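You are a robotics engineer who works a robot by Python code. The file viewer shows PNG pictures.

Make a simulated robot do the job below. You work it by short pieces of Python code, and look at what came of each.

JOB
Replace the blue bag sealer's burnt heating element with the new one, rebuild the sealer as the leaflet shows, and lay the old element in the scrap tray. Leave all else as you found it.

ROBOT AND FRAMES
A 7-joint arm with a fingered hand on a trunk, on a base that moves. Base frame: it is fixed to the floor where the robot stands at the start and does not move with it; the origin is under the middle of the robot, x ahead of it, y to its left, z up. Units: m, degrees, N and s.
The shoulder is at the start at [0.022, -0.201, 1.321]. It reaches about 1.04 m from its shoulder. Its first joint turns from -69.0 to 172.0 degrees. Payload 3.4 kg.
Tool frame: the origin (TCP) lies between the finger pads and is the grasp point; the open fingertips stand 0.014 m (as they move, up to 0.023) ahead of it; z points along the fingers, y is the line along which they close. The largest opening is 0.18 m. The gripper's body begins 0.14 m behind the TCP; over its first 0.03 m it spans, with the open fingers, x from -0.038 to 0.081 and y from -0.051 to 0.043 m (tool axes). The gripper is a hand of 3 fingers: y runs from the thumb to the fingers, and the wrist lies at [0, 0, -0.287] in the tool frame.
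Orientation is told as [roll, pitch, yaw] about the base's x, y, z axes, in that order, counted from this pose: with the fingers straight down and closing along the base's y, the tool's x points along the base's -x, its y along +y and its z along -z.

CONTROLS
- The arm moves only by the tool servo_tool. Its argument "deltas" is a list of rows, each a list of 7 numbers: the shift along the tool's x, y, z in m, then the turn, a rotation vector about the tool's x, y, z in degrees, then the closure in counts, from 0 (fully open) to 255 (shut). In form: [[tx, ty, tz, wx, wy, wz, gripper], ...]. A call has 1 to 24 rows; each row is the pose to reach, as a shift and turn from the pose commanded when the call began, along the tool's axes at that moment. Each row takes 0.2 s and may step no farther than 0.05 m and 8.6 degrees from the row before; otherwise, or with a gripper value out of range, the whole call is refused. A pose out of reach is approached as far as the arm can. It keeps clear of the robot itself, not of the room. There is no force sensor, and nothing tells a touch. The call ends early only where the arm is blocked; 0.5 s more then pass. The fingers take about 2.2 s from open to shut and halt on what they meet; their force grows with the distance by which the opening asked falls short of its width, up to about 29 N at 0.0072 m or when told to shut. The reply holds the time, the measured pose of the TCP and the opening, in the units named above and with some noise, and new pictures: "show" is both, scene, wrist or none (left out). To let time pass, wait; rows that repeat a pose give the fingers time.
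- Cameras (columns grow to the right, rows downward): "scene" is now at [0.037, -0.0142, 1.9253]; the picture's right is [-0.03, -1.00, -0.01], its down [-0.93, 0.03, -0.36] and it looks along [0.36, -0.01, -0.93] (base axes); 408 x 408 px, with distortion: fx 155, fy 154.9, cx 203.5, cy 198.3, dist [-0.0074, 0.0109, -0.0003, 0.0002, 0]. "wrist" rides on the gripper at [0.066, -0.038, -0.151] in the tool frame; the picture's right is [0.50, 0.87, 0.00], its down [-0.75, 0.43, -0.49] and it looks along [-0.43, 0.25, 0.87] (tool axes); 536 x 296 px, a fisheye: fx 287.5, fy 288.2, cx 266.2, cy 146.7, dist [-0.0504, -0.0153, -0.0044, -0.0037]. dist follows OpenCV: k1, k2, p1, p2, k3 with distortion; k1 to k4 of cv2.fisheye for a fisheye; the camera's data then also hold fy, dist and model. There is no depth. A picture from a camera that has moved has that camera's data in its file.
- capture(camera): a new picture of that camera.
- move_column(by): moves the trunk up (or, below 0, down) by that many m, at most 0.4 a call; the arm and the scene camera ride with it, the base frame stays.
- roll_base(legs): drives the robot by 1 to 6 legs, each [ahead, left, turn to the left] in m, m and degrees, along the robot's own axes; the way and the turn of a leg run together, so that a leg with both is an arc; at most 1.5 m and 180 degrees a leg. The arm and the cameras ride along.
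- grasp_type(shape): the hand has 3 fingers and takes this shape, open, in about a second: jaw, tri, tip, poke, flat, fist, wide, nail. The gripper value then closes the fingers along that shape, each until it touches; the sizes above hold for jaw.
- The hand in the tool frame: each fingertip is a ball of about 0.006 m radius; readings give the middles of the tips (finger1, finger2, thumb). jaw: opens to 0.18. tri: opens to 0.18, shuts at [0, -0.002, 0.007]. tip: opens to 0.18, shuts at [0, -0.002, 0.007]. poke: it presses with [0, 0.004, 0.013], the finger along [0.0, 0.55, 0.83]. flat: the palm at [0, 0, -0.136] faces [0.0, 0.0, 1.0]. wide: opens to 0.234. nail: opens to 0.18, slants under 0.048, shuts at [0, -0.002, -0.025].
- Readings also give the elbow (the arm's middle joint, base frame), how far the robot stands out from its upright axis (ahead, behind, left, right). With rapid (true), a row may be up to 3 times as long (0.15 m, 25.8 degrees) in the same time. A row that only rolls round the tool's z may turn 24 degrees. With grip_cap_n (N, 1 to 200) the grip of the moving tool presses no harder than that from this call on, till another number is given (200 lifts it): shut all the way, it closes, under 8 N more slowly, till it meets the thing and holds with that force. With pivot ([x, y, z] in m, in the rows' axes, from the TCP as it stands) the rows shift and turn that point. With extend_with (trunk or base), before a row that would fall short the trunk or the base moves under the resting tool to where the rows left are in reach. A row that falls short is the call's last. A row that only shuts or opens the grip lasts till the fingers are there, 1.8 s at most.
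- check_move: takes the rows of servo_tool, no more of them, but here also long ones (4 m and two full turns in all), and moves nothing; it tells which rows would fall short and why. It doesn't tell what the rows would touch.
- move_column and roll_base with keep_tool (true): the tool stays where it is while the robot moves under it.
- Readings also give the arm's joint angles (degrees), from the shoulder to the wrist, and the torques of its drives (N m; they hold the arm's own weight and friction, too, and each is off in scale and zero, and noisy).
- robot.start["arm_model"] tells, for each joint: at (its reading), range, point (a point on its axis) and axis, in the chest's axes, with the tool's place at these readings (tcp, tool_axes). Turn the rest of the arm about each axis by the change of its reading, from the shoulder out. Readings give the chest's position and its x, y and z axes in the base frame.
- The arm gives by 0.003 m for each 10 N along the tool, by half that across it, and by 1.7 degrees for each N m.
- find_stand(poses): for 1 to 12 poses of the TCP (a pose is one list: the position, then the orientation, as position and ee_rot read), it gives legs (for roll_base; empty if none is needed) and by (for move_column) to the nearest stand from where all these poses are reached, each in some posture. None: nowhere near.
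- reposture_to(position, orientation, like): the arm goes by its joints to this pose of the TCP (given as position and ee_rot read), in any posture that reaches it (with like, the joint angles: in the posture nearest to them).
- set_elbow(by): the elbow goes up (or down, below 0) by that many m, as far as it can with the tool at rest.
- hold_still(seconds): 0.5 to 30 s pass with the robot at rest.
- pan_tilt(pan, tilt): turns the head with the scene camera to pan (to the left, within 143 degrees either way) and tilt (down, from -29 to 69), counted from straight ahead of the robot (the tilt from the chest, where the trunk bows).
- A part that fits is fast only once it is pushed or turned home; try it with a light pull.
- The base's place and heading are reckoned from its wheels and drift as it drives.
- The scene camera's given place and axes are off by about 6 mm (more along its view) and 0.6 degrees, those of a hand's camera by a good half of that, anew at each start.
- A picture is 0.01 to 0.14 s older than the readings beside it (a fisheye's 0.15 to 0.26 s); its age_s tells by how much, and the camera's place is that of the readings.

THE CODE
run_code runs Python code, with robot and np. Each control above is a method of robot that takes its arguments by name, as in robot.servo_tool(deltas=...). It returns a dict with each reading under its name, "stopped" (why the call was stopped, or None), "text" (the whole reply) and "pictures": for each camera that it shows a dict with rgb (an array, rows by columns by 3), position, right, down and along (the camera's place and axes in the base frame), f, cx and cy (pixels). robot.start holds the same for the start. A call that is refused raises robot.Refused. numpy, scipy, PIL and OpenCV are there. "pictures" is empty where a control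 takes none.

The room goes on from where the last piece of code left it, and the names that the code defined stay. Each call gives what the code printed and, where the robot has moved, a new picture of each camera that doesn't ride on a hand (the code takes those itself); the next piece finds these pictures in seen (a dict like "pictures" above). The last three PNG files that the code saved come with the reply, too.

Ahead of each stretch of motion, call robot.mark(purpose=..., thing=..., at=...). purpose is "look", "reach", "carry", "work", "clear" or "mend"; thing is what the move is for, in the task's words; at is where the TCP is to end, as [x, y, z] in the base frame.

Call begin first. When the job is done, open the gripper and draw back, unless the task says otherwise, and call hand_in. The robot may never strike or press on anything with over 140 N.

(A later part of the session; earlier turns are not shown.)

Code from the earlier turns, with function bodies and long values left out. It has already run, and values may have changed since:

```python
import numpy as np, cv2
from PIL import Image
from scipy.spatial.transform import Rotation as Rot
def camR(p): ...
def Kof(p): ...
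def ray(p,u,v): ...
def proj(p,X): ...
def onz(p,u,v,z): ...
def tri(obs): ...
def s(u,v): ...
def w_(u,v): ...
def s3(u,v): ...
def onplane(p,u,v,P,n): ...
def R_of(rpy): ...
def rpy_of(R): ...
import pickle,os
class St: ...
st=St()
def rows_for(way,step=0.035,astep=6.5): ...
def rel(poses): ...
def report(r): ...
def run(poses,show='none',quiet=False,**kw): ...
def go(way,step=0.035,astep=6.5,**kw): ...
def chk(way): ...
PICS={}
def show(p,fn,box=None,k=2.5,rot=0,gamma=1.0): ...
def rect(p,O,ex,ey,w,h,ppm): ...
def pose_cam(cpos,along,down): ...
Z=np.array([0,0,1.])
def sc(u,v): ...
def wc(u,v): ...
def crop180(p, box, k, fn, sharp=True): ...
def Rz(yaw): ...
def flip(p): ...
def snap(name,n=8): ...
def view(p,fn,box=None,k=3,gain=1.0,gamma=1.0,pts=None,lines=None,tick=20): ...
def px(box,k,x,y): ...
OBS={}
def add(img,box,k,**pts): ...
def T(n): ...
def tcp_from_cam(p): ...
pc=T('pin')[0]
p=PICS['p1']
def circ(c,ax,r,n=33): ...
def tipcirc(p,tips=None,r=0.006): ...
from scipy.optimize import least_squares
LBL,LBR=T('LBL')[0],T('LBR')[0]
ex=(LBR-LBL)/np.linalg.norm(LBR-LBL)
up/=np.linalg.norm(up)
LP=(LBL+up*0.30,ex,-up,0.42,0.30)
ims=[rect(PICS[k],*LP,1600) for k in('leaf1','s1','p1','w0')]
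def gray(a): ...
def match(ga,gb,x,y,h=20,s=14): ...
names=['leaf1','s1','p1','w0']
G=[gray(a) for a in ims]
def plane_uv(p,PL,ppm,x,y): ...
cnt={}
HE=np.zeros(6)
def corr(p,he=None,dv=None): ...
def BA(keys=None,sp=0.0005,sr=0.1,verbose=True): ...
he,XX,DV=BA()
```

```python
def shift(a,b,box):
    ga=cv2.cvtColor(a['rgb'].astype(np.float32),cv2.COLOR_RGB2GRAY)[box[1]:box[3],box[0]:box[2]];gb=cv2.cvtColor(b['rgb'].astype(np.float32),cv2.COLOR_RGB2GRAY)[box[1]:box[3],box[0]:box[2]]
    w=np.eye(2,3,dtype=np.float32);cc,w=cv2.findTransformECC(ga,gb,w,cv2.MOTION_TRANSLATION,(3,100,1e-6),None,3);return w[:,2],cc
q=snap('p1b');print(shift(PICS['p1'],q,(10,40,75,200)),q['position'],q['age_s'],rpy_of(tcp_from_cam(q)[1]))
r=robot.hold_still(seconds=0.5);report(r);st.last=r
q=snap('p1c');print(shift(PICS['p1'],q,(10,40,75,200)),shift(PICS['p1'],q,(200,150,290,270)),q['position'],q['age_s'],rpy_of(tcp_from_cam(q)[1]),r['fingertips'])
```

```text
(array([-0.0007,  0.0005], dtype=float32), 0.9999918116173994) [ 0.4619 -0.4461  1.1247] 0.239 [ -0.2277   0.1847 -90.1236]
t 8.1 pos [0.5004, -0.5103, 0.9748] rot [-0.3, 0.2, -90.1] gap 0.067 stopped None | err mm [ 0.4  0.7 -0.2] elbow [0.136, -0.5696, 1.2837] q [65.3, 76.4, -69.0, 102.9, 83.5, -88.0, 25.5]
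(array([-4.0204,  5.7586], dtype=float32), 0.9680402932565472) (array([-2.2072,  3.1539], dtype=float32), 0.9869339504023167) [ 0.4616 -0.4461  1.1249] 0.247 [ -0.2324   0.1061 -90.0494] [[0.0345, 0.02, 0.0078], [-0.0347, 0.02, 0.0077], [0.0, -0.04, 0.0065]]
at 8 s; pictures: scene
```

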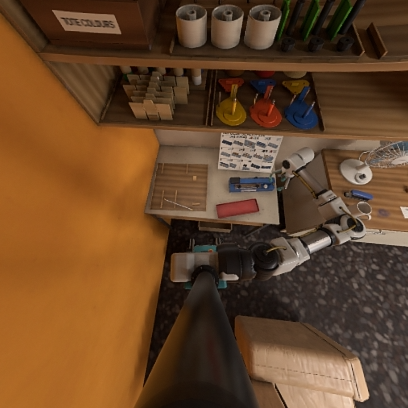

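```python
LOOSE={'leaf1','s1','p1'}
def BA(keys=None,sp=0.0003,sr=0.06,verbose=True,fixhe=False):
    keys=[k for k in (keys or OBS) if len(OBS[k])>1];imgs=sorted({i for k in keys for i in OBS[k]})
    X0=np.array([T(k)[0] for k in keys]);idx={i:[j for j,k in enumerate(keys) if i in OBS[k]] for i in imgs};uv={i:np.array([OBS[keys[j]][i] for j in idx[i]]) for i in imgs}
    ni=len(imgs)
    def res(v):
        he=v[:6];X=v[6+6*ni:].reshape(-1,3);out=[he[:3]/0.003,he[3:]/np.radians(0.35)]
        for a,i in enumerate(imgs):
            dv=v[6+6*a:12+6*a];m=12 if i in LOOSE else 1
            e=((proj(corr(PICS[i],he,dv),X[idx[i]])-uv[i])/0.4).ravel();e=np.sign(e)*np.sqrt(2*(np.sqrt(1+e*e)-1))
            out+=[dv[:3]/sp/m,dv[3:]/np.radians(sr)/m,e]
        return np.concatenate(out)
    v0=np.concatenate([HE,np.zeros(6*ni),X0.ravel()])
    s=least_squares(res,v0,x_scale=1e-3,max_nfev=30);cov=np.linalg.inv(s.jac.T@s.jac);sd=np.sqrt(np.diag(cov))
    if verbose:
        print('he mm',s.x[:3]*1e3,'deg',np.degrees(s.x[3:6]),'sd',sd[:3]*1e3,np.degrees(sd[3:6]),'rms',np.sqrt(np.mean(s.fun**2)))
        for a,i in enumerate(imgs): print(' ',i,np.round(s.x[6+6*a:9+6*a]*1e3,2),np.round(np.degrees(s.x[9+6*a:12+6*a]),2))
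    return s.x[:6],dict(zip(keys,s.x[6+6*ni:].reshape(-1,3))),{i:s.x[6+6*a:12+6*a] for a,i in enumerate(imgs)}
def transfer(a,b,h=7,s=9,thr=0.85):
    ga,gb=[cv2.GaussianBlur(cv2.cvtColor(cv2.resize(PICS[k]['rgb'].astype(np.float32),None,fx=3,fy=3,interpolation=cv2.INTER_CUBIC),cv2.COLOR_RGB2GRAY),(0,0),1.5) for k in(a,b)];n=0
    for k,o in OBS.items():
        if a in o:
            u,v=o[a];x,y=int(round(u*3+1)),int(round(v*3+1));m=match(ga,gb,x,y,h*3,s*3)
            if m and m[2]>thr: o[b]=(u+(m[0]-x)/3,v+(m[1]-y)/3);n+=1
    return n
print(transfer('p1','p1c'))
for o in OBS.values(): o.pop('p1',None)
he,XX,DV=BA()
for k in XX:
    if k[:2] not in('L0','L1'):print(k,XX[k])
view('p1c','a.png',(150,60,380,240),6,gamma=0.8,lines=tipcirc(PICS['p1c']))
```

```text
48
he mm [-3.4818 -0.3947 -0.9857] deg [-0.2601 -0.0136  0.2215] sd [1.6302 1.1982 2.8377] [0.1642 0.1054 0.2781] rms 0.22169403758429942
  leaf1 [-2.46  2.58 -1.34] [ 0.05  0.45 -0.03]
  p1c [-0.02 -0.03 -0.03] [ 0.   -0.01 -0.04]
  s1 [ 0.33  1.89 -0.51] [-0.1  -0.54 -0.08]
  w0 [0.03 0.   0.04] [0.   0.   0.04]
nFL [ 0.5111 -0.2698  0.9002]
bFL [ 0.4965 -0.2047  0.879 ]
cFL [ 0.5014 -0.2398  0.8812]
finFL [ 0.5114 -0.3042  0.8896]
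finFR [ 0.5114 -0.3638  0.8907]
nFR [ 0.5113 -0.3993  0.9001]
wk [ 0.5116 -0.4604  0.8971]
wmark [ 0.5072 -0.4603  0.8982]
cFR [ 0.5017 -0.4295  0.8803]
bFR [ 0.4981 -0.5291  0.8799]
bBR [ 0.5877 -0.5288  0.8801]
pin [ 0.5145 -0.5091  0.9117]
LBL [ 0.7003 -0.13    0.8308]
LBR [ 0.6537 -0.5452  0.8304]
k4 [ 0.7498 -0.4546  0.98  ]
at 8 s; pictures: a.png
```

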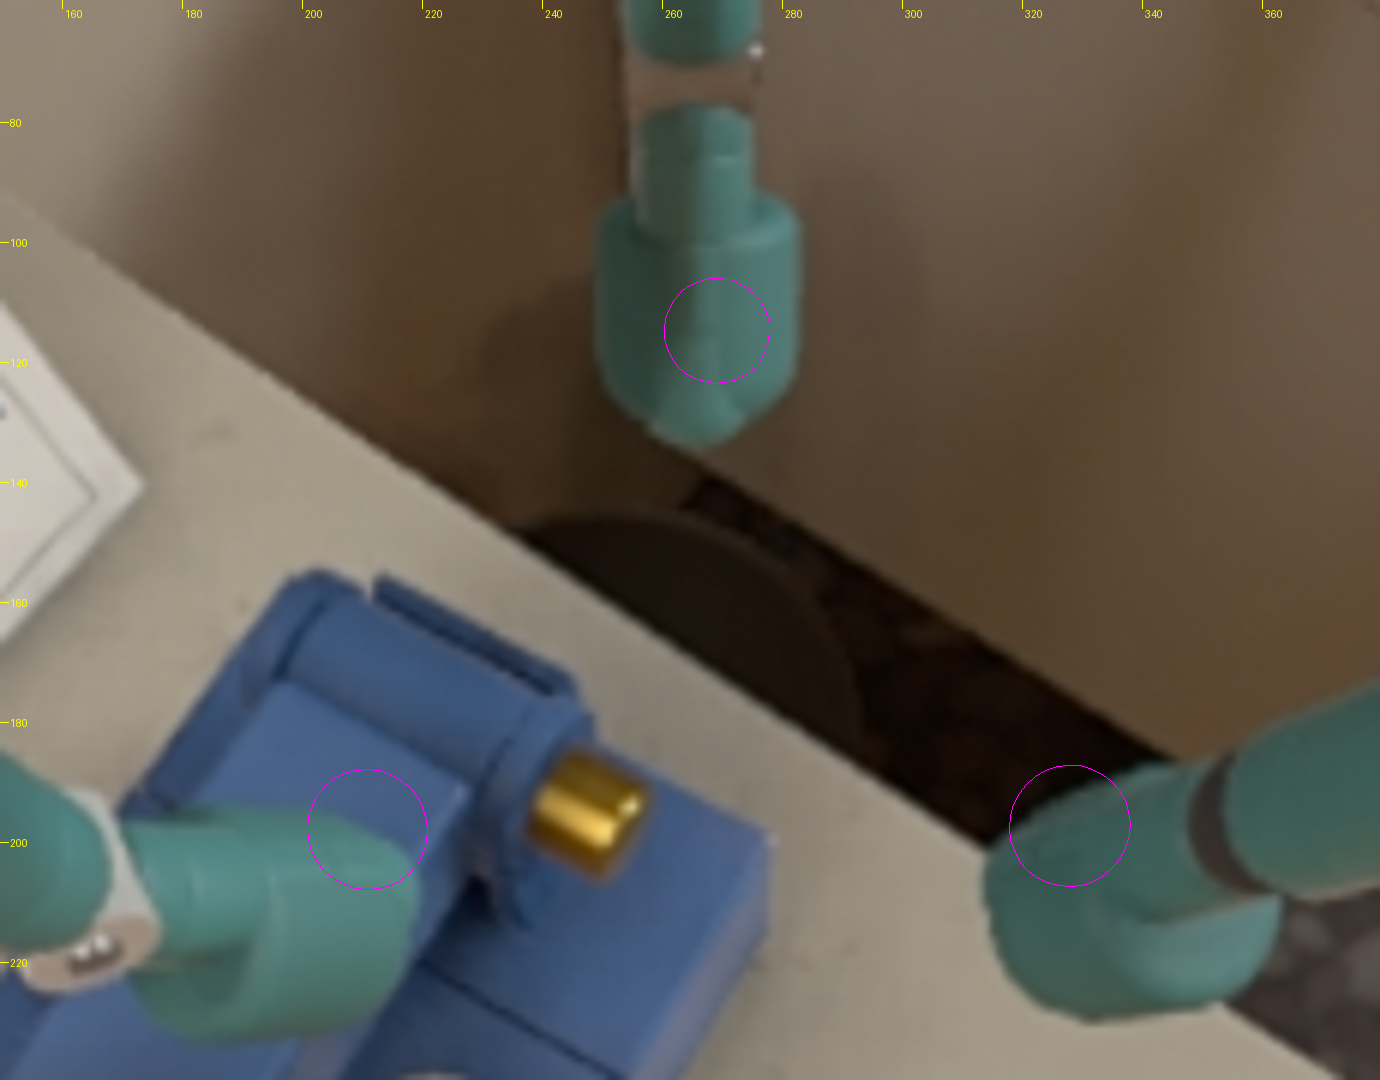

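```python
def applyHE(he,DV={}):
    global HE
    HE=np.array(he)
    for k in PICS: PICS[k]=corr(PICS[k],HE,DV.get(k))
applyHE(he,DV)
_tcp=tcp_from_cam
def tcp_of(p): return _tcp(p.get('raw',p))
def tipcirc(p,tips=None,r=0.006):
    P,R=tcp_of(p);out=[]
    for f in (tips or p['read']['fingertips']):
        c=P+R@f;d=c-p['position'];out.append(circ(c,d/np.linalg.norm(d),r))
    return out
def tealmask(p):
    a=cv2.resize(p['rgb'].astype(np.float32),None,fx=4,fy=4,interpolation=cv2.INTER_CUBIC)
    r,g,b=a[...,0],a[...,1],a[...,2]
    m=((g-r>8)&(g-b>-12)).astype(np.uint8);return cv2.morphologyEx(m,cv2.MORPH_CLOSE,np.ones((9,9),np.uint8))
def hull(p,fn):
    m=tealmask(p);P,R=tcp_of(p);tips=np.array(p['read']['fingertips'])
    rs=np.arange(-16,28,.5);ts=np.arange(-16,16.1,.5);zs=np.arange(-30,35,.5)
    Rr,Tt,Zz=np.meshgrid(rs,ts,zs,indexing='ij');ok=np.ones(Rr.shape,bool)
    r0=np.mean(np.hypot(tips[:,0],tips[:,1]))
    for a in (30,150,-90):
        er=np.array([np.cos(np.radians(a)),np.sin(np.radians(a)),0]);et=np.cross(Z,er)
        for sg in (1,-1):
            X=(r0+Rr.reshape(-1,1)/1e3)*er+sg*Tt.reshape(-1,1)/1e3*et+Zz.reshape(-1,1)/1e3*Z
            uv=np.round(proj(p,P+X@R.T)*4+1.5).astype(int);ok&=cv2.dilate(m,np.ones((5,5),np.uint8))[np.clip(uv[:,1],0,m.shape[0]-1),np.clip(uv[:,0],0,m.shape[1]-1)].reshape(ok.shape)>0
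    for z in range(-14,30,3):
        s=ok[:,:,np.argmin(abs(zs-z))]
        if s.any(): print(z,'r',rs[s.any(1)][[0,-1]],'t',ts[s.any(0)][[0,-1]],'inner r at t=4,8',[rs[s[:,np.argmin(abs(ts-t))]][:1] for t in(4,8)])
hull(PICS['p1c'],'x')
view('p1c','a.png',(150,60,380,240),6,gamma=0.8,lines=tipcirc(PICS['p1c']))
PICS['w0']['read']=robot.start;hull(PICS['w0'],'x')
view('w0','b.png',lines=tipcirc(PICS['w0']))
```

```text
-14 r [ 4.  19.5] t [-5.5  5.5] inner r at t=4,8 [array([11.]), array([], dtype=float64)]
-11 r [ 2.  20.5] t [-6.  6.] inner r at t=4,8 [array([8.5]), array([], dtype=float64)]
-8 r [ 0. 22.] t [-6.  6.] inner r at t=4,8 [array([6.]), array([], dtype=float64)]
-5 r [-1.5 22.5] t [-8.5  8.5] inner r at t=4,8 [array([4.5]), array([12.])]
-2 r [-2.  22.5] t [-10.  10.] inner r at t=4,8 [array([2.5]), array([8.5])]
1 r [-3.  22.5] t [-11.5  11.5] inner r at t=4,8 [array([0.5]), array([6.5])]
4 r [-4.  21.5] t [-11.5  11.5] inner r at t=4,8 [array([-1.]), array([4.5])]
7 r [-4.5 24. ] t [-11.5  11.5] inner r at t=4,8 [array([-2.]), array([2.5])]
10 r [-5.  24.5] t [-12.  12.] inner r at t=4,8 [array([-2.5]), array([0.5])]
13 r [-5.5 24.5] t [-11.5  11.5] inner r at t=4,8 [array([-3.5]), array([-1.])]
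16 r [-5.5 24.5] t [-11.  11.] inner r at t=4,8 [array([-4.]), array([-1.])]
19 r [-4.  24.5] t [-10.  10.] inner r at t=4,8 [array([-3.]), array([1.])]
22 r [-2. 24.] t [-9.  9.] inner r at t=4,8 [array([-1.]), array([2.5])]
25 r [ 0. 23.] t [-8.5  8.5] inner r at t=4,8 [array([1.]), array([4.5])]
28 r [ 1.5 22.5] t [-7.5  7.5] inner r at t=4,8 [array([3.]), array([], dtype=float64)]
-14 r [-7.5 11. ] t [-10.5  10.5] inner r at t=4,8 [array([-6.]), array([-5.])]
-11 r [-8.5 13. ] t [-11.  11.] inner r at t=4,8 [array([-5.5]), array([-4.])]
-8 r [-8.  14.5] t [-11.  11.] inner r at t=4,8 [array([-5.5]), array([-3.])]
-5 r [-8.  15.5] t [-11.5  11.5] inner r at t=4,8 [array([-3.]), array([-2.5])]
-2 r [-7.5 16.5] t [-11.5  11.5] inner r at t=4,8 [array([-5.]), array([-2.])]
1 r [-7. 18.] t [-12.  12.] inner r at t=4,8 [array([-5.]), array([-2.])]
4 r [-6.5 19. ] t [-12.  12.] inner r at t=4,8 [array([-4.5]), array([0.5])]
7 r [-5.5 20. ] t [-12.  12.] inner r at t=4,8 [array([-4.5]), array([-2.])]
10 r [-5. 21.] t [-11.5  11.5] inner r at t=4,8 [array([-4.]), array([-1.5])]
13 r [-4.5 21.5] t [-10.5  10.5] inner r at t=4,8 [array([-3.]), array([-0.5])]
16 r [-3.5 22. ] t [-10.  10.] inner r at t=4,8 [array([-1.]), array([1.5])]
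19 r [-2.5 23. ] t [-9.  9.] inner r at t=4,8 [array([0.5]), array([5.])]
22 r [-0.5 23.5] t [-8.  8.] inner r at t=4,8 [array([2.5]), array([7.5])]
25 r [ 2.5 24. ] t [-7.  7.] inner r at t=4,8 [array([5.5]), array([], dtype=float64)]
28 r [ 5.5 24.5] t [-6.  6.] inner r at t=4,8 [array([8.]), array([], dtype=float64)]
at 8 s; pictures: a.png, b.png
```

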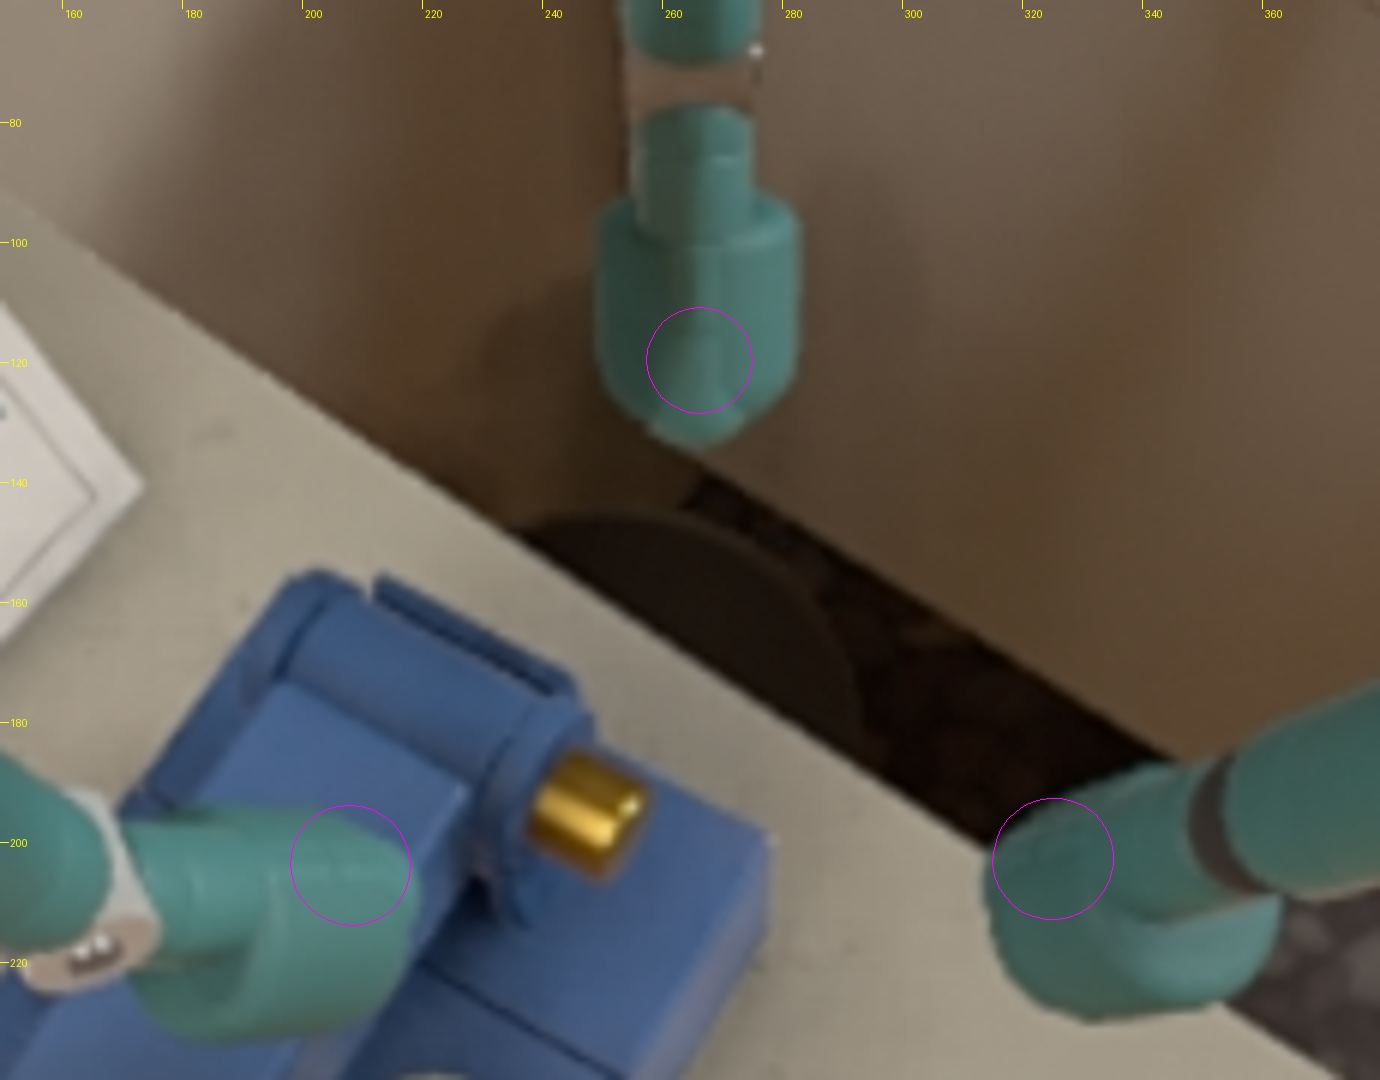

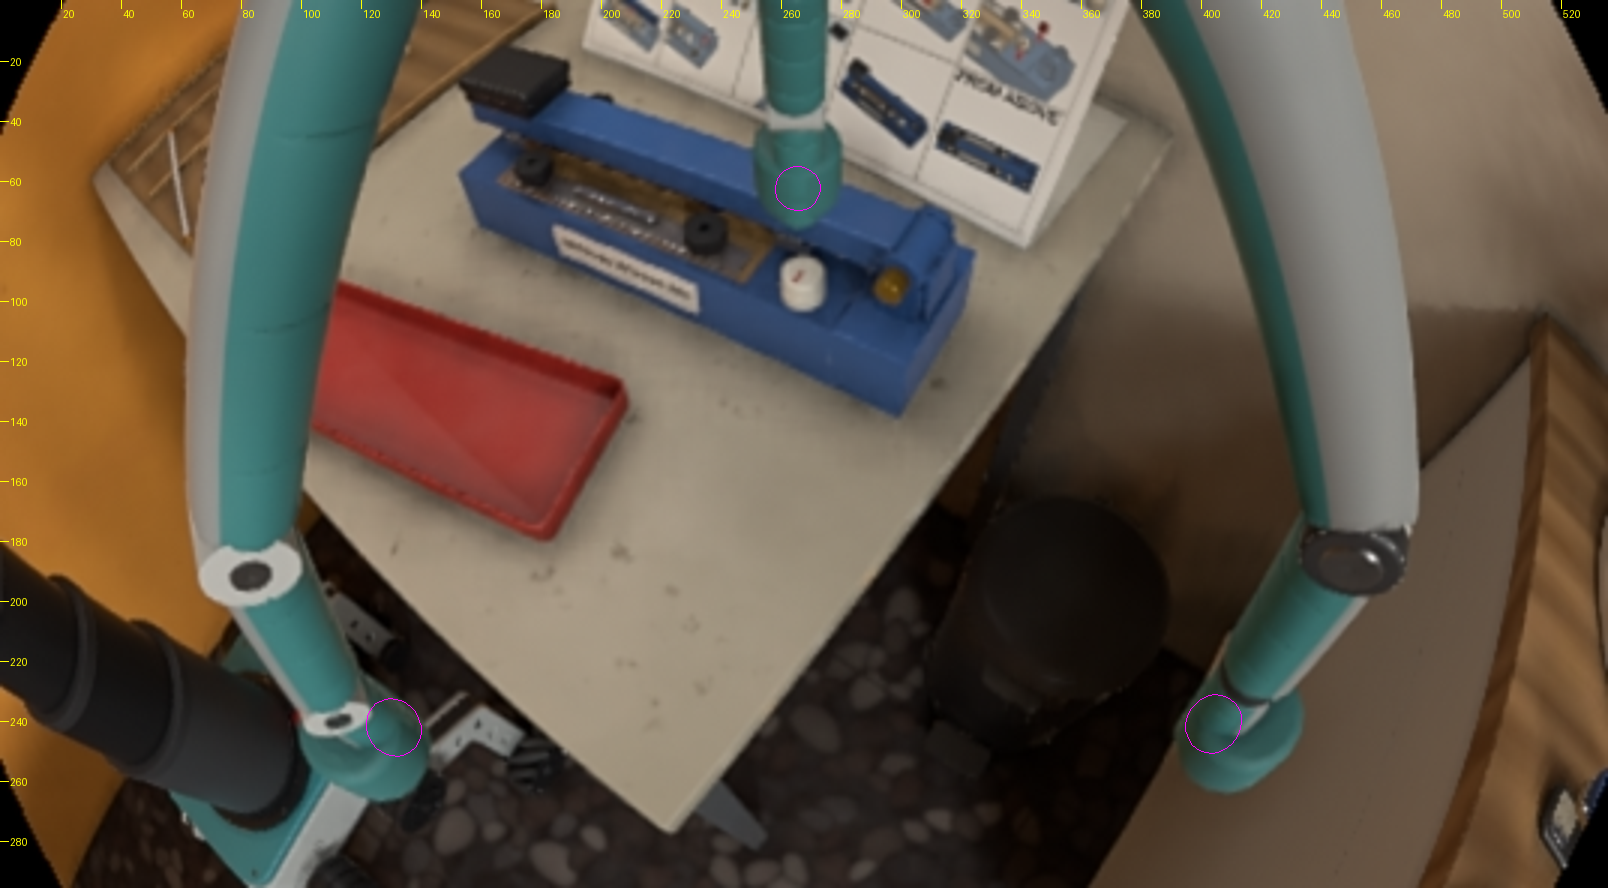

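```python
_rawsnap=snap
def look(name,wait=True,n=8):
    if wait:
        r=robot.hold_still(seconds=0.5);st.last=r
    p=corr(_rawsnap(name,n));PICS[name]=p;P,R=tcp_of(p)
    print(name,'tcp(cam)',P,np.round(rpy_of(R),2),'cmd',st.p,'read',st.last['position'],'gap',st.last['finger_gap'],'tips',st.last['fingertips'])
    return p
def G(gap): return float(np.clip(255*(1-gap/0.18),0,255))
robot.mark(purpose='reach',thing='hinge pin',at=[0.501,-0.509,0.922])
r=go([([0.5012,-0.5085,0.948],Rz(-89.7),G(0.027))],step=0.01)
p=look('p2');pc=XX['pin']
pinL=lambda pc:[circ(pc+[dx,0,0],[1,0,0],0.007) for dx in(-.006,.006)]
view('p2','a.png',(170,90,360,250),7,gamma=0.8,lines=tipcirc(p)+pinL(pc),tick=10)
hull(p,'x')
```

```text
t 9.3 pos [0.4986, -0.5076, 0.947] rot [-0.3, 0.2, -90.1] gap 0.0311 stopped None | err mm [-2.6  0.9 -1. ] elbow [0.136, -0.5662, 1.2752] q [62.9, 75.8, -70.0, 102.5, 82.0, -84.9, 25.8]
p2 tcp(cam) [ 0.4995 -0.5103  0.9464] [ -0.28   0.2  -89.87] cmd [ 0.5012 -0.5085  0.948 ] read [0.4988, -0.5075, 0.947] gap 0.0269 tips [[0.0173, 0.0092, 0.0062], [-0.0173, 0.009, 0.0071], [-0.0004, -0.0207, 0.0068]]
-14 r [-16.  23.] t [-7.5  7.5] inner r at t=4,8 [array([-16.]), array([], dtype=float64)]
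-11 r [-16.  18.] t [-6.  6.] inner r at t=4,8 [array([-16.]), array([], dtype=float64)]
-8 r [-16.  18.] t [-7.  7.] inner r at t=4,8 [array([-16.]), array([], dtype=float64)]
-5 r [-16.   17.5] t [-9.  9.] inner r at t=4,8 [array([-4.5]), array([1.5])]
-2 r [-8.5 17.5] t [-10.5  10.5] inner r at t=4,8 [array([-6.]), array([-2.])]
1 r [-9.5 17. ] t [-12.  12.] inner r at t=4,8 [array([-7.5]), array([-4.5])]
4 r [-10.5  17.5] t [-12.  12.] inner r at t=4,8 [array([-8.5]), array([-6.])]
7 r [-12.   15.5] t [-12.  12.] inner r at t=4,8 [array([-9.5]), array([-7.5])]
10 r [-12.5  18. ] t [-12.5  12.5] inner r at t=4,8 [array([-11.]), array([-8.5])]
13 r [-13.5  17.5] t [-11.5  11.5] inner r at t=4,8 [array([-11.]), array([-8.])]
16 r [-13.5  17.5] t [-10.5  10.5] inner r at t=4,8 [array([-11.]), array([-8.])]
19 r [-12.5  17. ] t [-10.  10.] inner r at t=4,8 [array([-10.5]), array([-7.])]
22 r [-11.5  16.5] t [-9.  9.] inner r at t=4,8 [array([-10.]), array([-7.])]
25 r [-10.   15.5] t [-8.  8.] inner r at t=4,8 [array([-8.5]), array([-4.])]
28 r [-8.5 14.5] t [-7.  7.] inner r at t=4,8 [array([-7.]), array([], dtype=float64)]
at 10 s; pictures: scene, a.png
```

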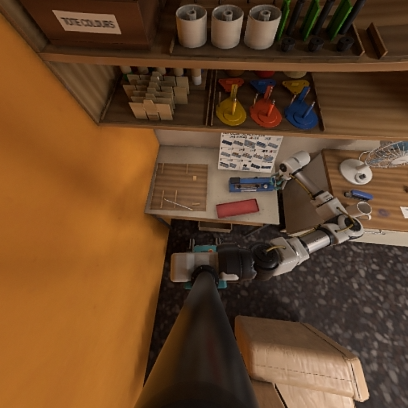

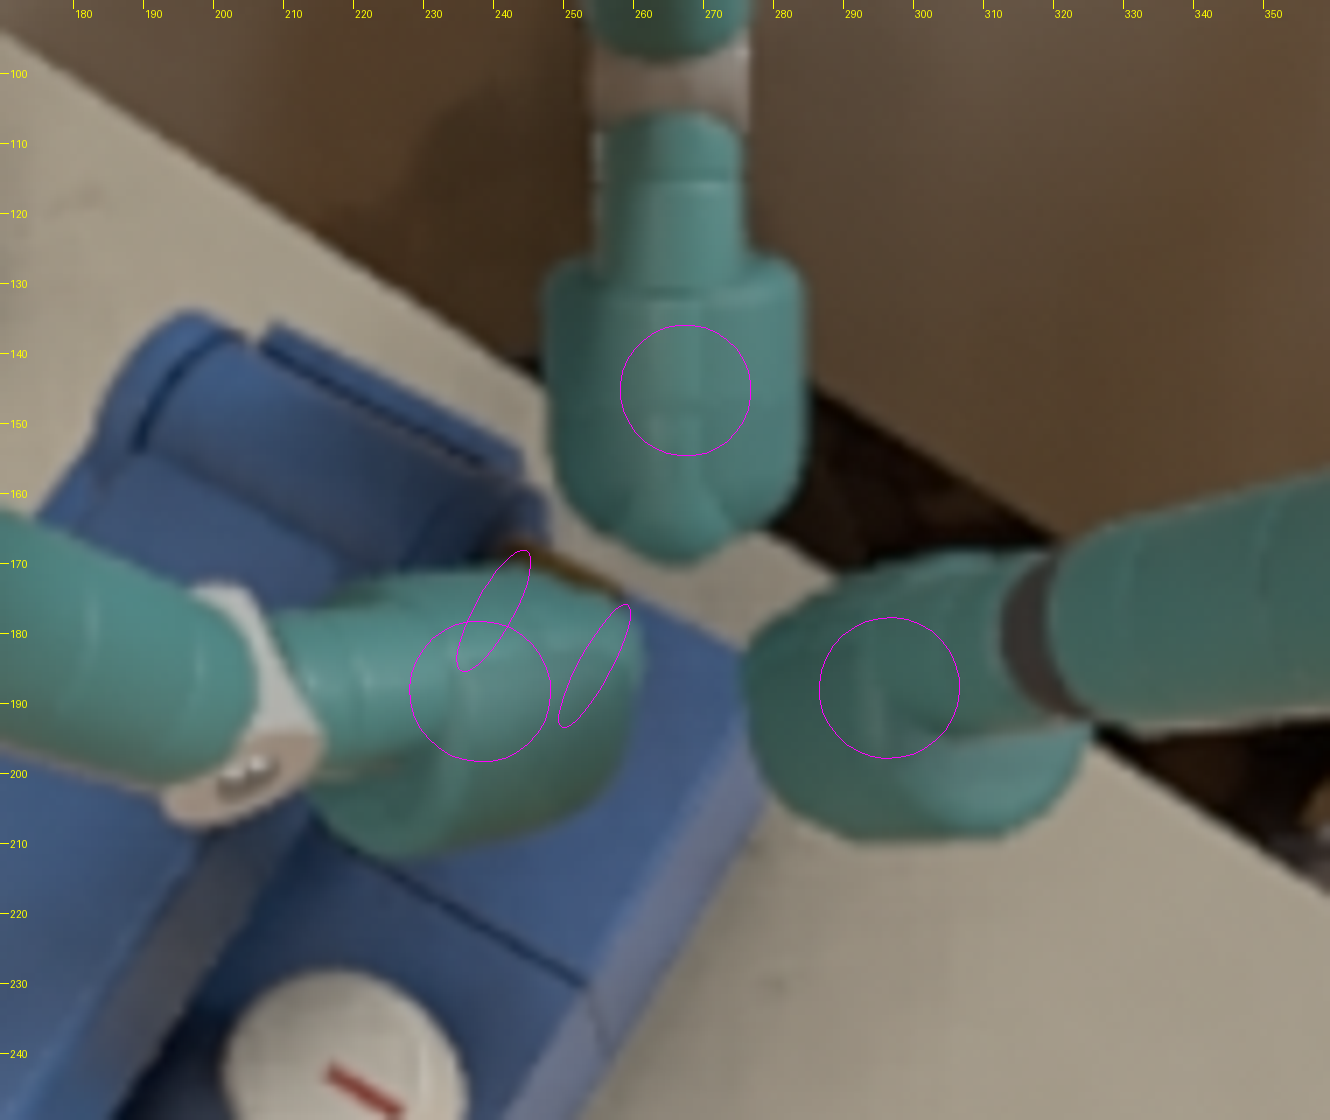

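```python
p=look('p2b')
view('p2b','a.png',(170,90,360,250),7,gamma=0.8,lines=tipcirc(p)+pinL(pc),tick=10)
view('p2b','b.png')
```

```text
p2b tcp(cam) [ 0.4995 -0.5103  0.9465] [ -0.27   0.19 -89.88] cmd [ 0.5012 -0.5085  0.948 ] read [0.4988, -0.5076, 0.9471] gap 0.027 tips [[0.0171, 0.0105, 0.0074], [-0.0174, 0.0096, 0.0068], [-0.0004, -0.0207, 0.0068]]
at 10 s; pictures: scene, a.png, b.png
```

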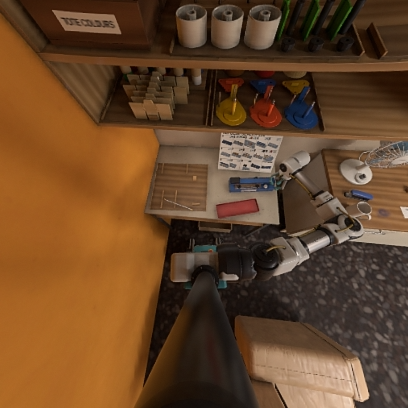

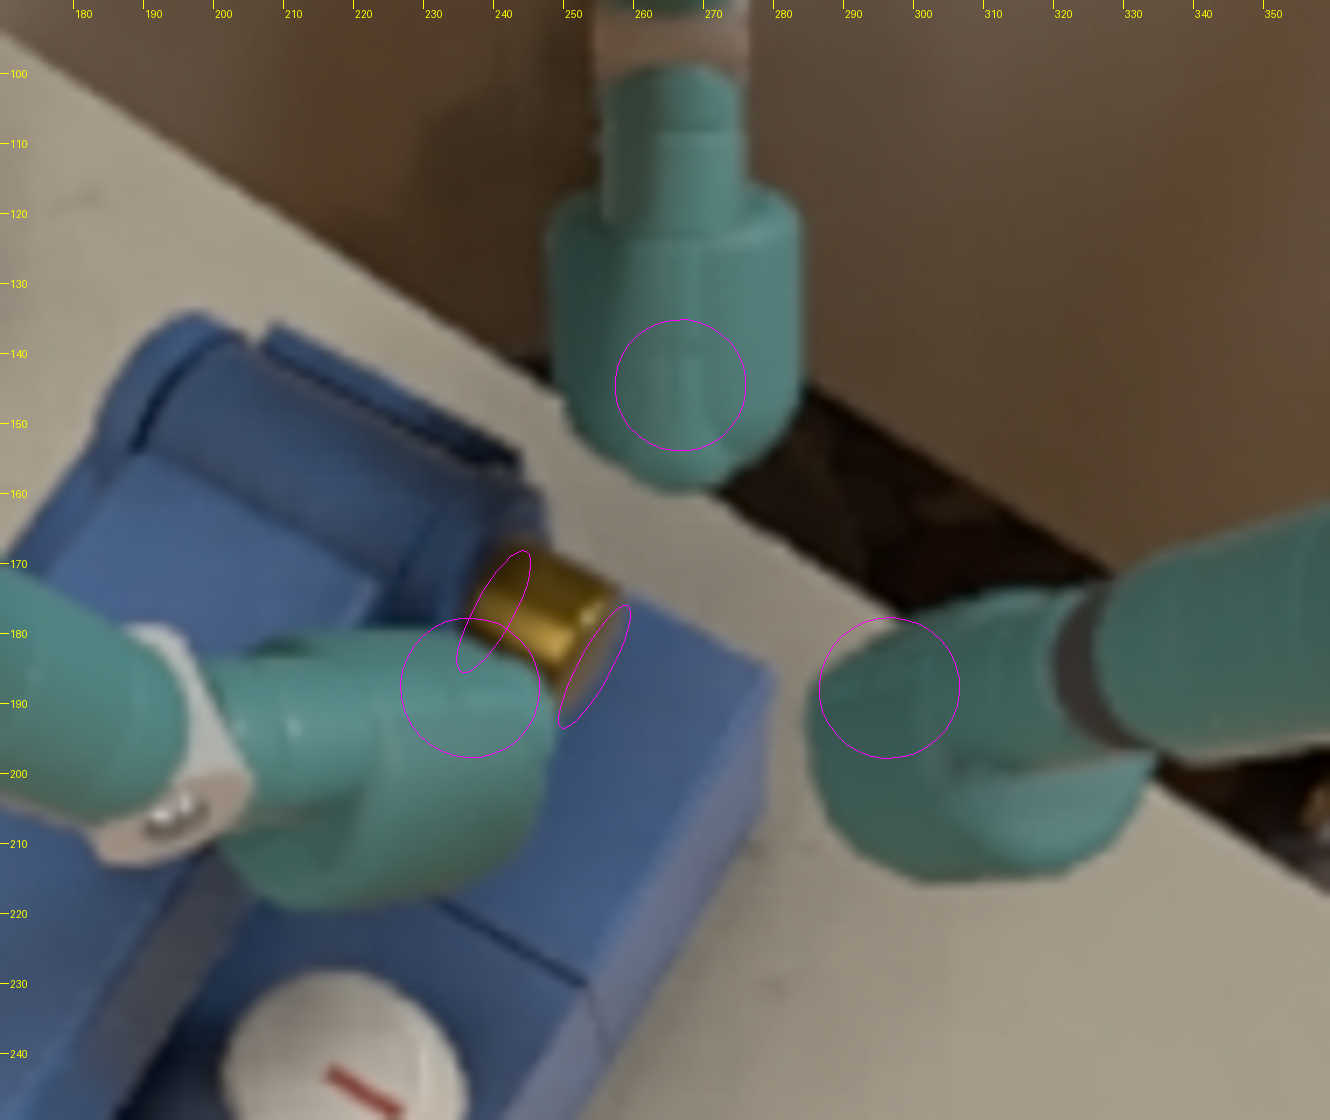

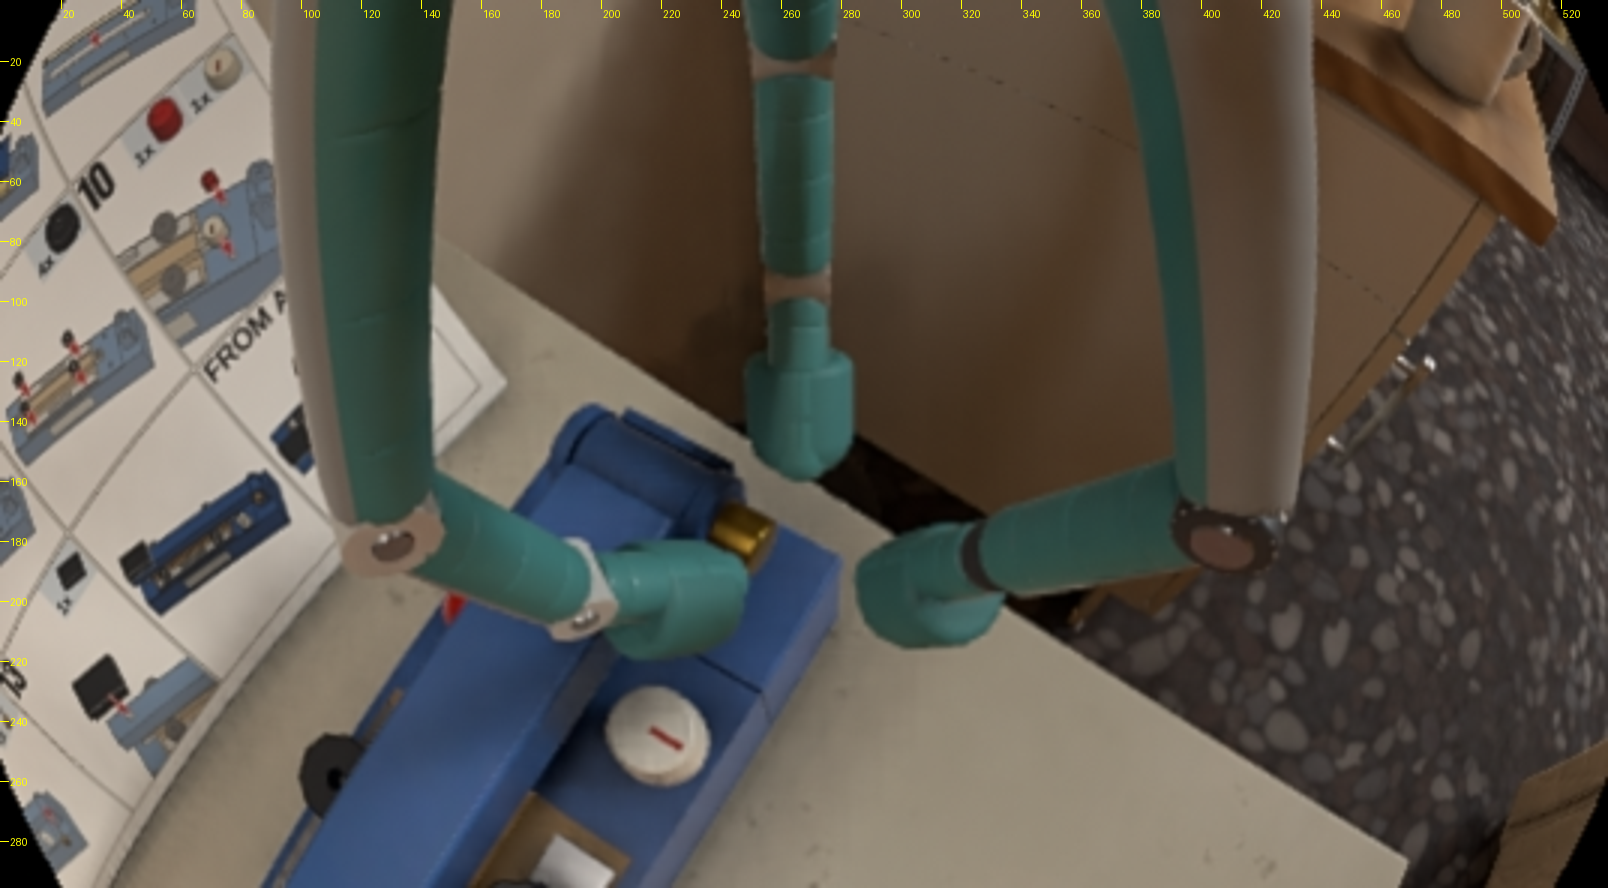

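```python
def off(p): return st.p-tcp_of(p)[0]
o=off(PICS['p2b'])
r=go([(np.array([0.5005,-0.5095,0.923])+o,None,None)],step=0.008)
r=go([(None,None,255)],grip_cap_n=7)
p=look('p3');pc=np.array([0.5153,-0.5093,0.9117])
view('p3','a.png',(170,90,360,250),7,gamma=0.8,lines=tipcirc(p)+pinL(pc),tick=10)
```

```text
t 11.3 pos [0.5008, -0.506, 0.9239] rot [-0.3, 0.2, -90.1] gap 0.027 stopped None | err mm [-1.4  1.7 -0.6] elbow [0.1403, -0.5651, 1.267] q [61.0, 74.8, -70.7, 101.4, 80.7, -82.5, 25.9]
t 13.1 pos [0.5004, -0.5062, 0.9237] rot [-0.3, 0.2, -90.1] gap 0.0029 stopped None | err mm [-1.8  1.5 -0.8] elbow [0.1403, -0.5651, 1.267] q [60.9, 74.8, -70.7, 101.3, 80.7, -82.5, 25.8]
p3 tcp(cam) [ 0.5009 -0.5081  0.9248] [ -0.2    0.13 -90.01] cmd [ 0.5022 -0.5077  0.9245] read [0.5007, -0.5062, 0.9237] gap 0.0 tips [[0.0049, 0.0027, 0.008], [-0.0079, 0.0031, 0.0084], [0.0004, -0.0062, 0.0079]]
at 14 s; pictures: scene, a.png
```

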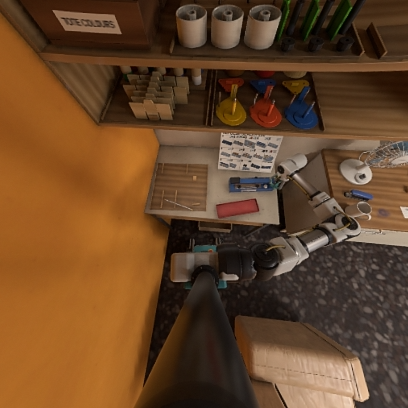

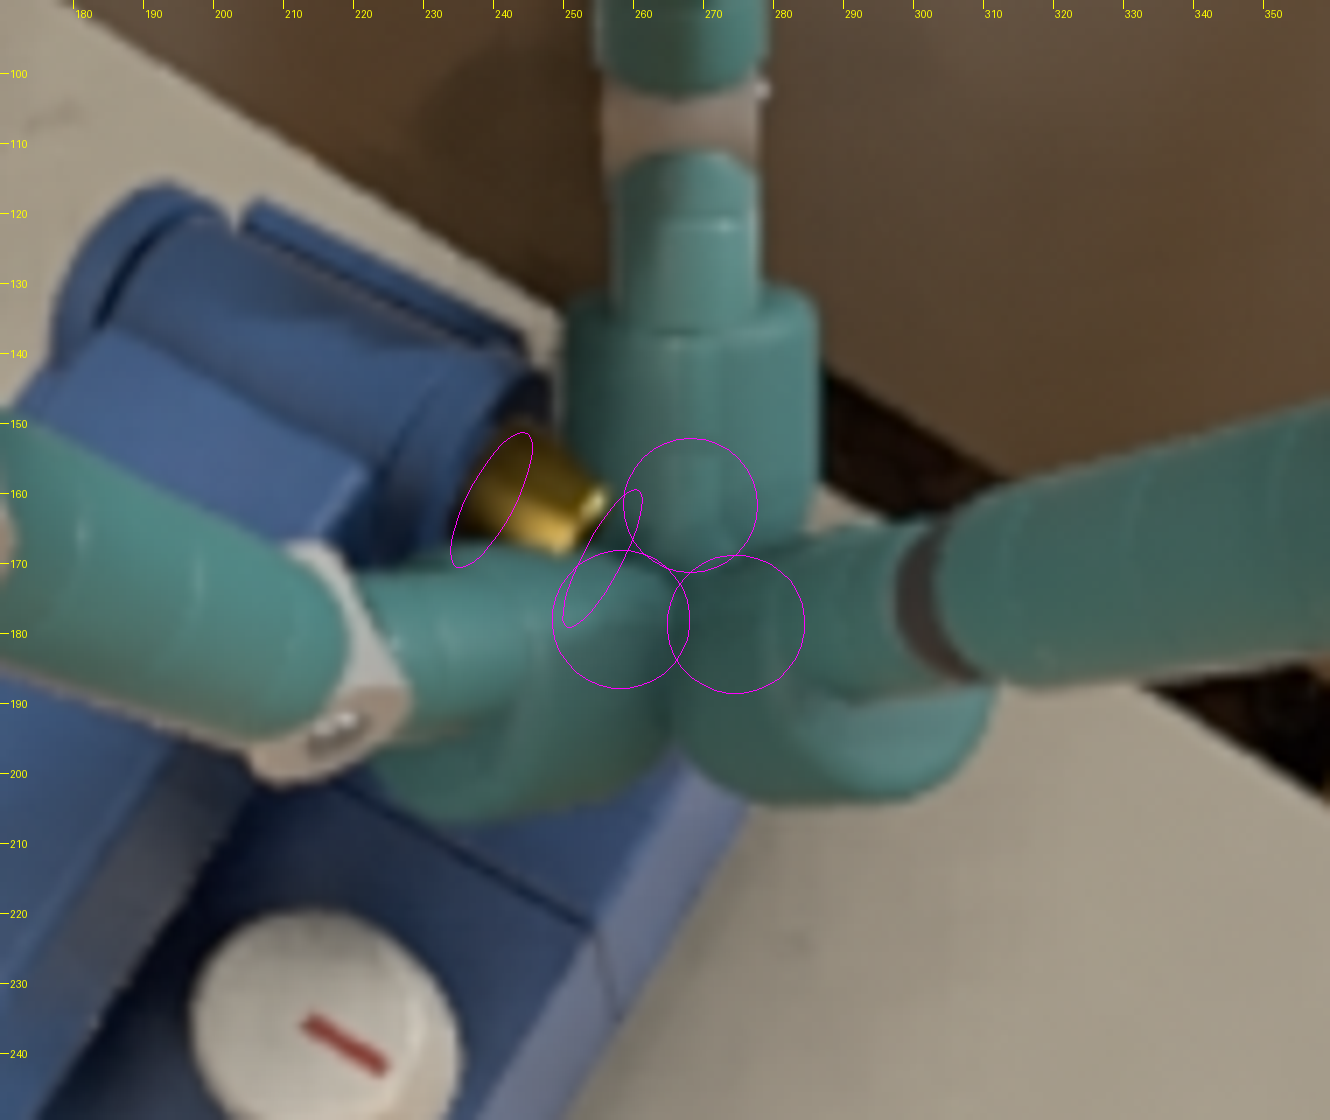

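```python
def tile(items,fn,cols=3):
    ims=[]
    for nm,box,k,kw in items:
        view(nm,'_t.png',box,k,**kw);ims.append(Image.open('_t.png').copy())
    w=max(i.width for i in ims);h=max(i.height for i in ims);rows=(len(ims)+cols-1)//cols
    o=Image.new('RGB',(w*cols,h*rows))
    for j,i in enumerate(ims): o.paste(i,((j%cols)*w,(j//cols)*h))
    os.remove('_t.png');o.save(fn)
items=[]
for nm in('w0','p1c','p2b'):
    p=PICS[nm];P,R=tcp_of(p)
    for f in p['read']['fingertips']:
        u,v=np.round(proj(p,P+R@f)[0]).astype(int);box=(u-22,v-18,u+23,v+27);print(nm,box)
        items.append((nm,box,10,dict(gamma=0.7,tick=10)))
tile(items,'a.png')
```

```text
w0 (np.int64(109), np.int64(224), np.int64(154), np.int64(269))
w0 (np.int64(244), np.int64(45), np.int64(289), np.int64(90))
w0 (np.int64(382), np.int64(223), np.int64(427), np.int64(268))
p1c (np.int64(186), np.int64(186), np.int64(231), np.int64(231))
p1c (np.int64(244), np.int64(102), np.int64(289), np.int64(147))
p1c (np.int64(303), np.int64(185), np.int64(348), np.int64(230))
p2b (np.int64(215), np.int64(170), np.int64(260), np.int64(215))
p2b (np.int64(245), np.int64(127), np.int64(290), np.int64(172))
p2b (np.int64(275), np.int64(170), np.int64(320), np.int64(215))
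at 14 s; pictures: a.png
```

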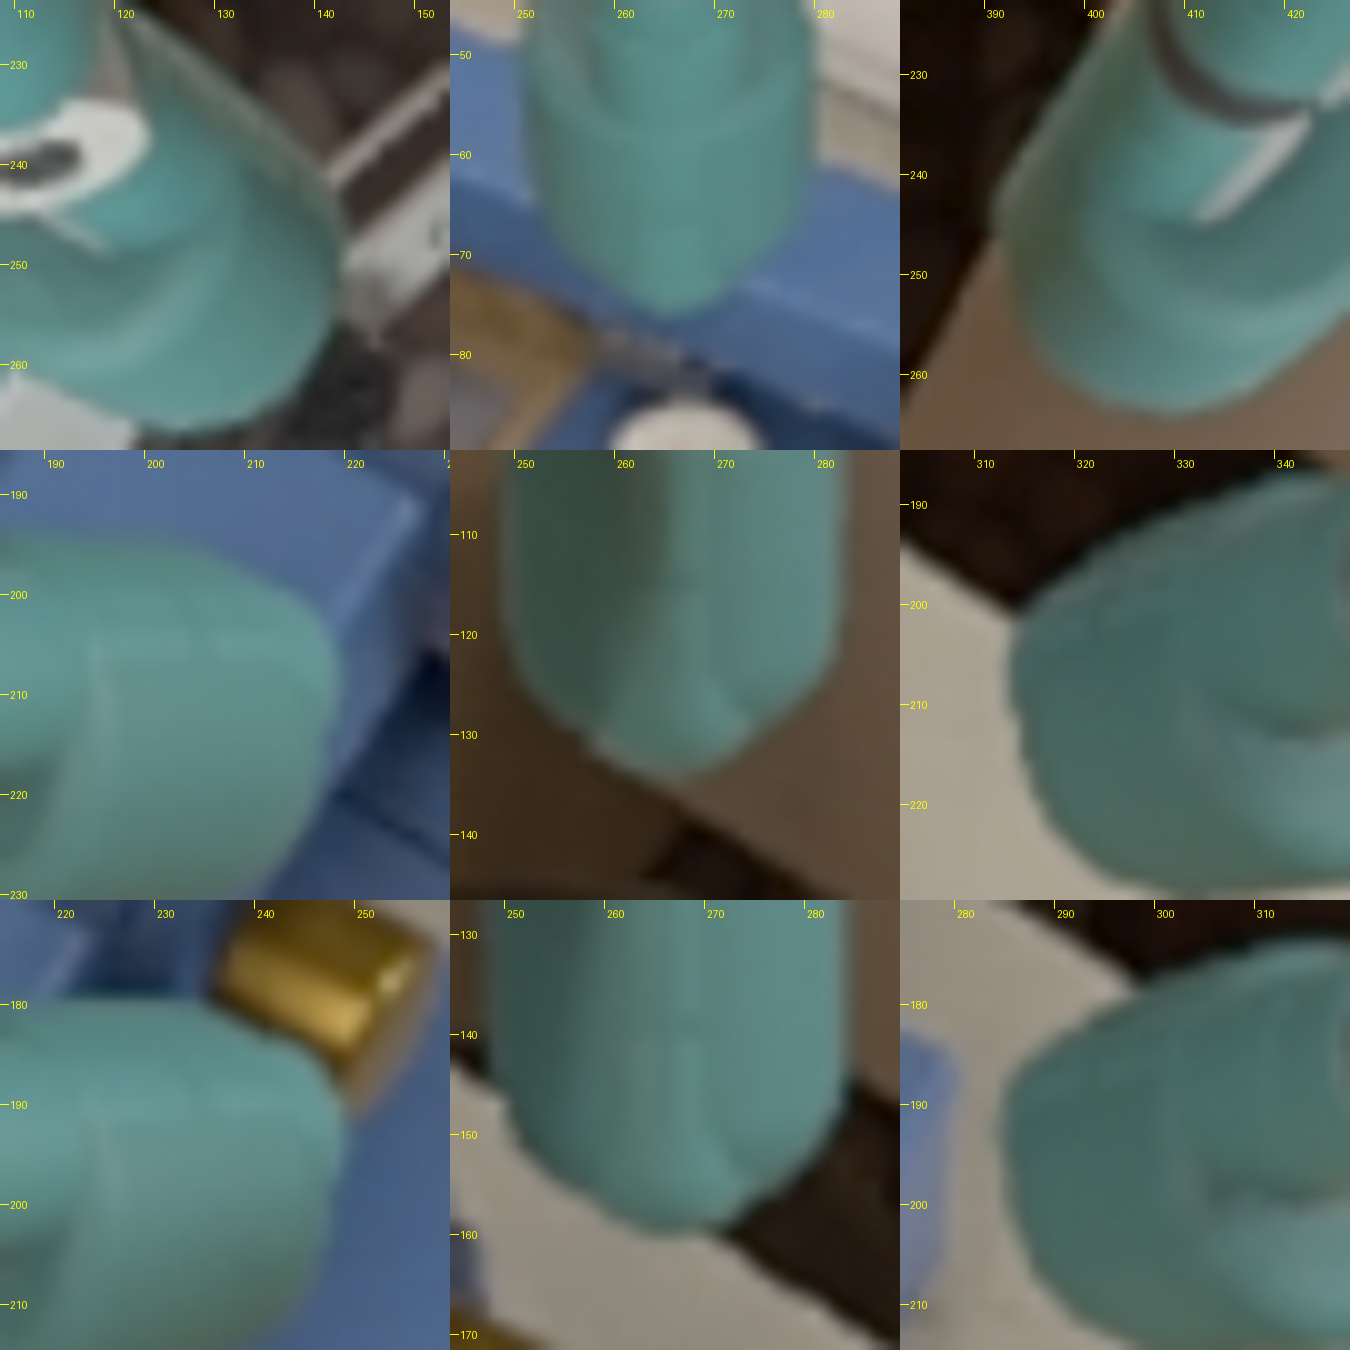

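```python
def addleaf(nm,ref='p1c',thr=0.9):
    a,b=gray(rect(PICS[ref],*LP,1600)),rect(PICS[nm],*LP,1600);gb=gray(b);n=0
    nrm=np.cross(LP[1],LP[2])
    for k,o in OBS.items():
        if k[:2] in('L0','L1') and ref in o:
            X=onplane(PICS[ref],*o[ref],LP[0],nrm)-LP[0];x,y=X@LP[1]*1600-.5,X@LP[2]*1600-.5;xi,yi=int(round(x)),int(round(y))
            m=match(a,gb,xi,yi)
            if m and m[2]>thr: o[nm]=plane_uv(PICS[nm],LP,1600,m[0]+x-xi,m[1]+y-yi);n+=1
    return n
print(addleaf('p2b'),addleaf('p3'))
add('p2b',(170,90),7,bFR=(775,675),wmark=(365,1093));add('p3',(170,90),7,wmark=(345,1045))
BALL=[('w0',1,(265.6,68.3)),('p1c',0,(209.4,208.5)),('p1c',1,(266,124.8)),('p1c',2,(323.8,207)),('p2b',0,(239,193.5)),('p2b',1,(266.5,150.3)),('p2b',2,(295,193))]
def ballres(he):
    out=[]
    for nm,i,uv in BALL:
        p=corr(PICS[nm],he);P,R=tcp_of(p);tips=np.array(p['read']['fingertips']);r0=np.mean(np.hypot(tips[:,0],tips[:,1]));a=np.radians([30,150,-90][i])
        out+=list(proj(p,P+R@[r0*np.cos(a),r0*np.sin(a),0.007])[0]-uv)
    return np.array(out)
s=least_squares(lambda h:np.concatenate([ballres(h)/0.7,(h[3:]-HE[3:])/np.radians(.15),(h[:3]-HE[:3])/0.01]),HE,x_scale=1e-3);print(s.x[:3]*1e3,np.degrees(s.x[3:]),ballres(s.x))
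he_ball=s.x
he,XX,DV=BA(sp=0.0007,sr=0.08)
for k in XX:
    if k[:2] not in('L0','L1'):print(k,XX[k])
```

```text
36 31
[-4.3178  0.3596 -6.4532] [-0.2636  0.0062  0.3434] [ 0.6704  0.2618  0.2159 -0.3526  0.3519  0.1568 -0.0119  0.4594 -1.0484
 -0.1146 -0.1053 -0.3638  0.1476  0.0197]
he mm [-3.4822 -1.143  -0.2213] deg [-0.2657 -0.0402  0.0951] sd [1.8352 1.3301 2.9607] [0.1629 0.1267 0.3152] rms 0.23324003809890212
  leaf1 [-3.35  3.01 -1.04] [ 0.12  0.36 -0.02]
  p1c [ 0.29 -0.21  0.23] [ 0.01 -0.03 -0.07]
  p2b [-0.05  0.23  0.34] [ 0.01 -0.02 -0.01]
  p3 [-0.36 -0.09 -0.67] [-0.02  0.03  0.03]
  s1 [-0.03  2.12 -0.37] [-0.07 -0.59 -0.08]
  w0 [0.15 0.05 0.1 ] [0.   0.   0.04]
nFL [ 0.5103 -0.2703  0.9   ]
bFL [ 0.4956 -0.2053  0.8788]
cFL [ 0.5006 -0.2404  0.881 ]
finFL [ 0.5107 -0.3046  0.8894]
finFR [ 0.5108 -0.3641  0.8905]
nFR [ 0.5108 -0.3996  0.8999]
wk [ 0.5112 -0.4606  0.8969]
wmark [ 0.507  -0.4606  0.8979]
cFR [ 0.5013 -0.4298  0.88  ]
bFR [ 0.4974 -0.529   0.8797]
bBR [ 0.5874 -0.5287  0.8798]
pin [ 0.5142 -0.5092  0.9114]
LBL [ 0.6992 -0.1301  0.8306]
LBR [ 0.6535 -0.5451  0.8301]
k4 [ 0.749  -0.4544  0.9799]
at 14 s; pictures: none, as the robot has not moved
```

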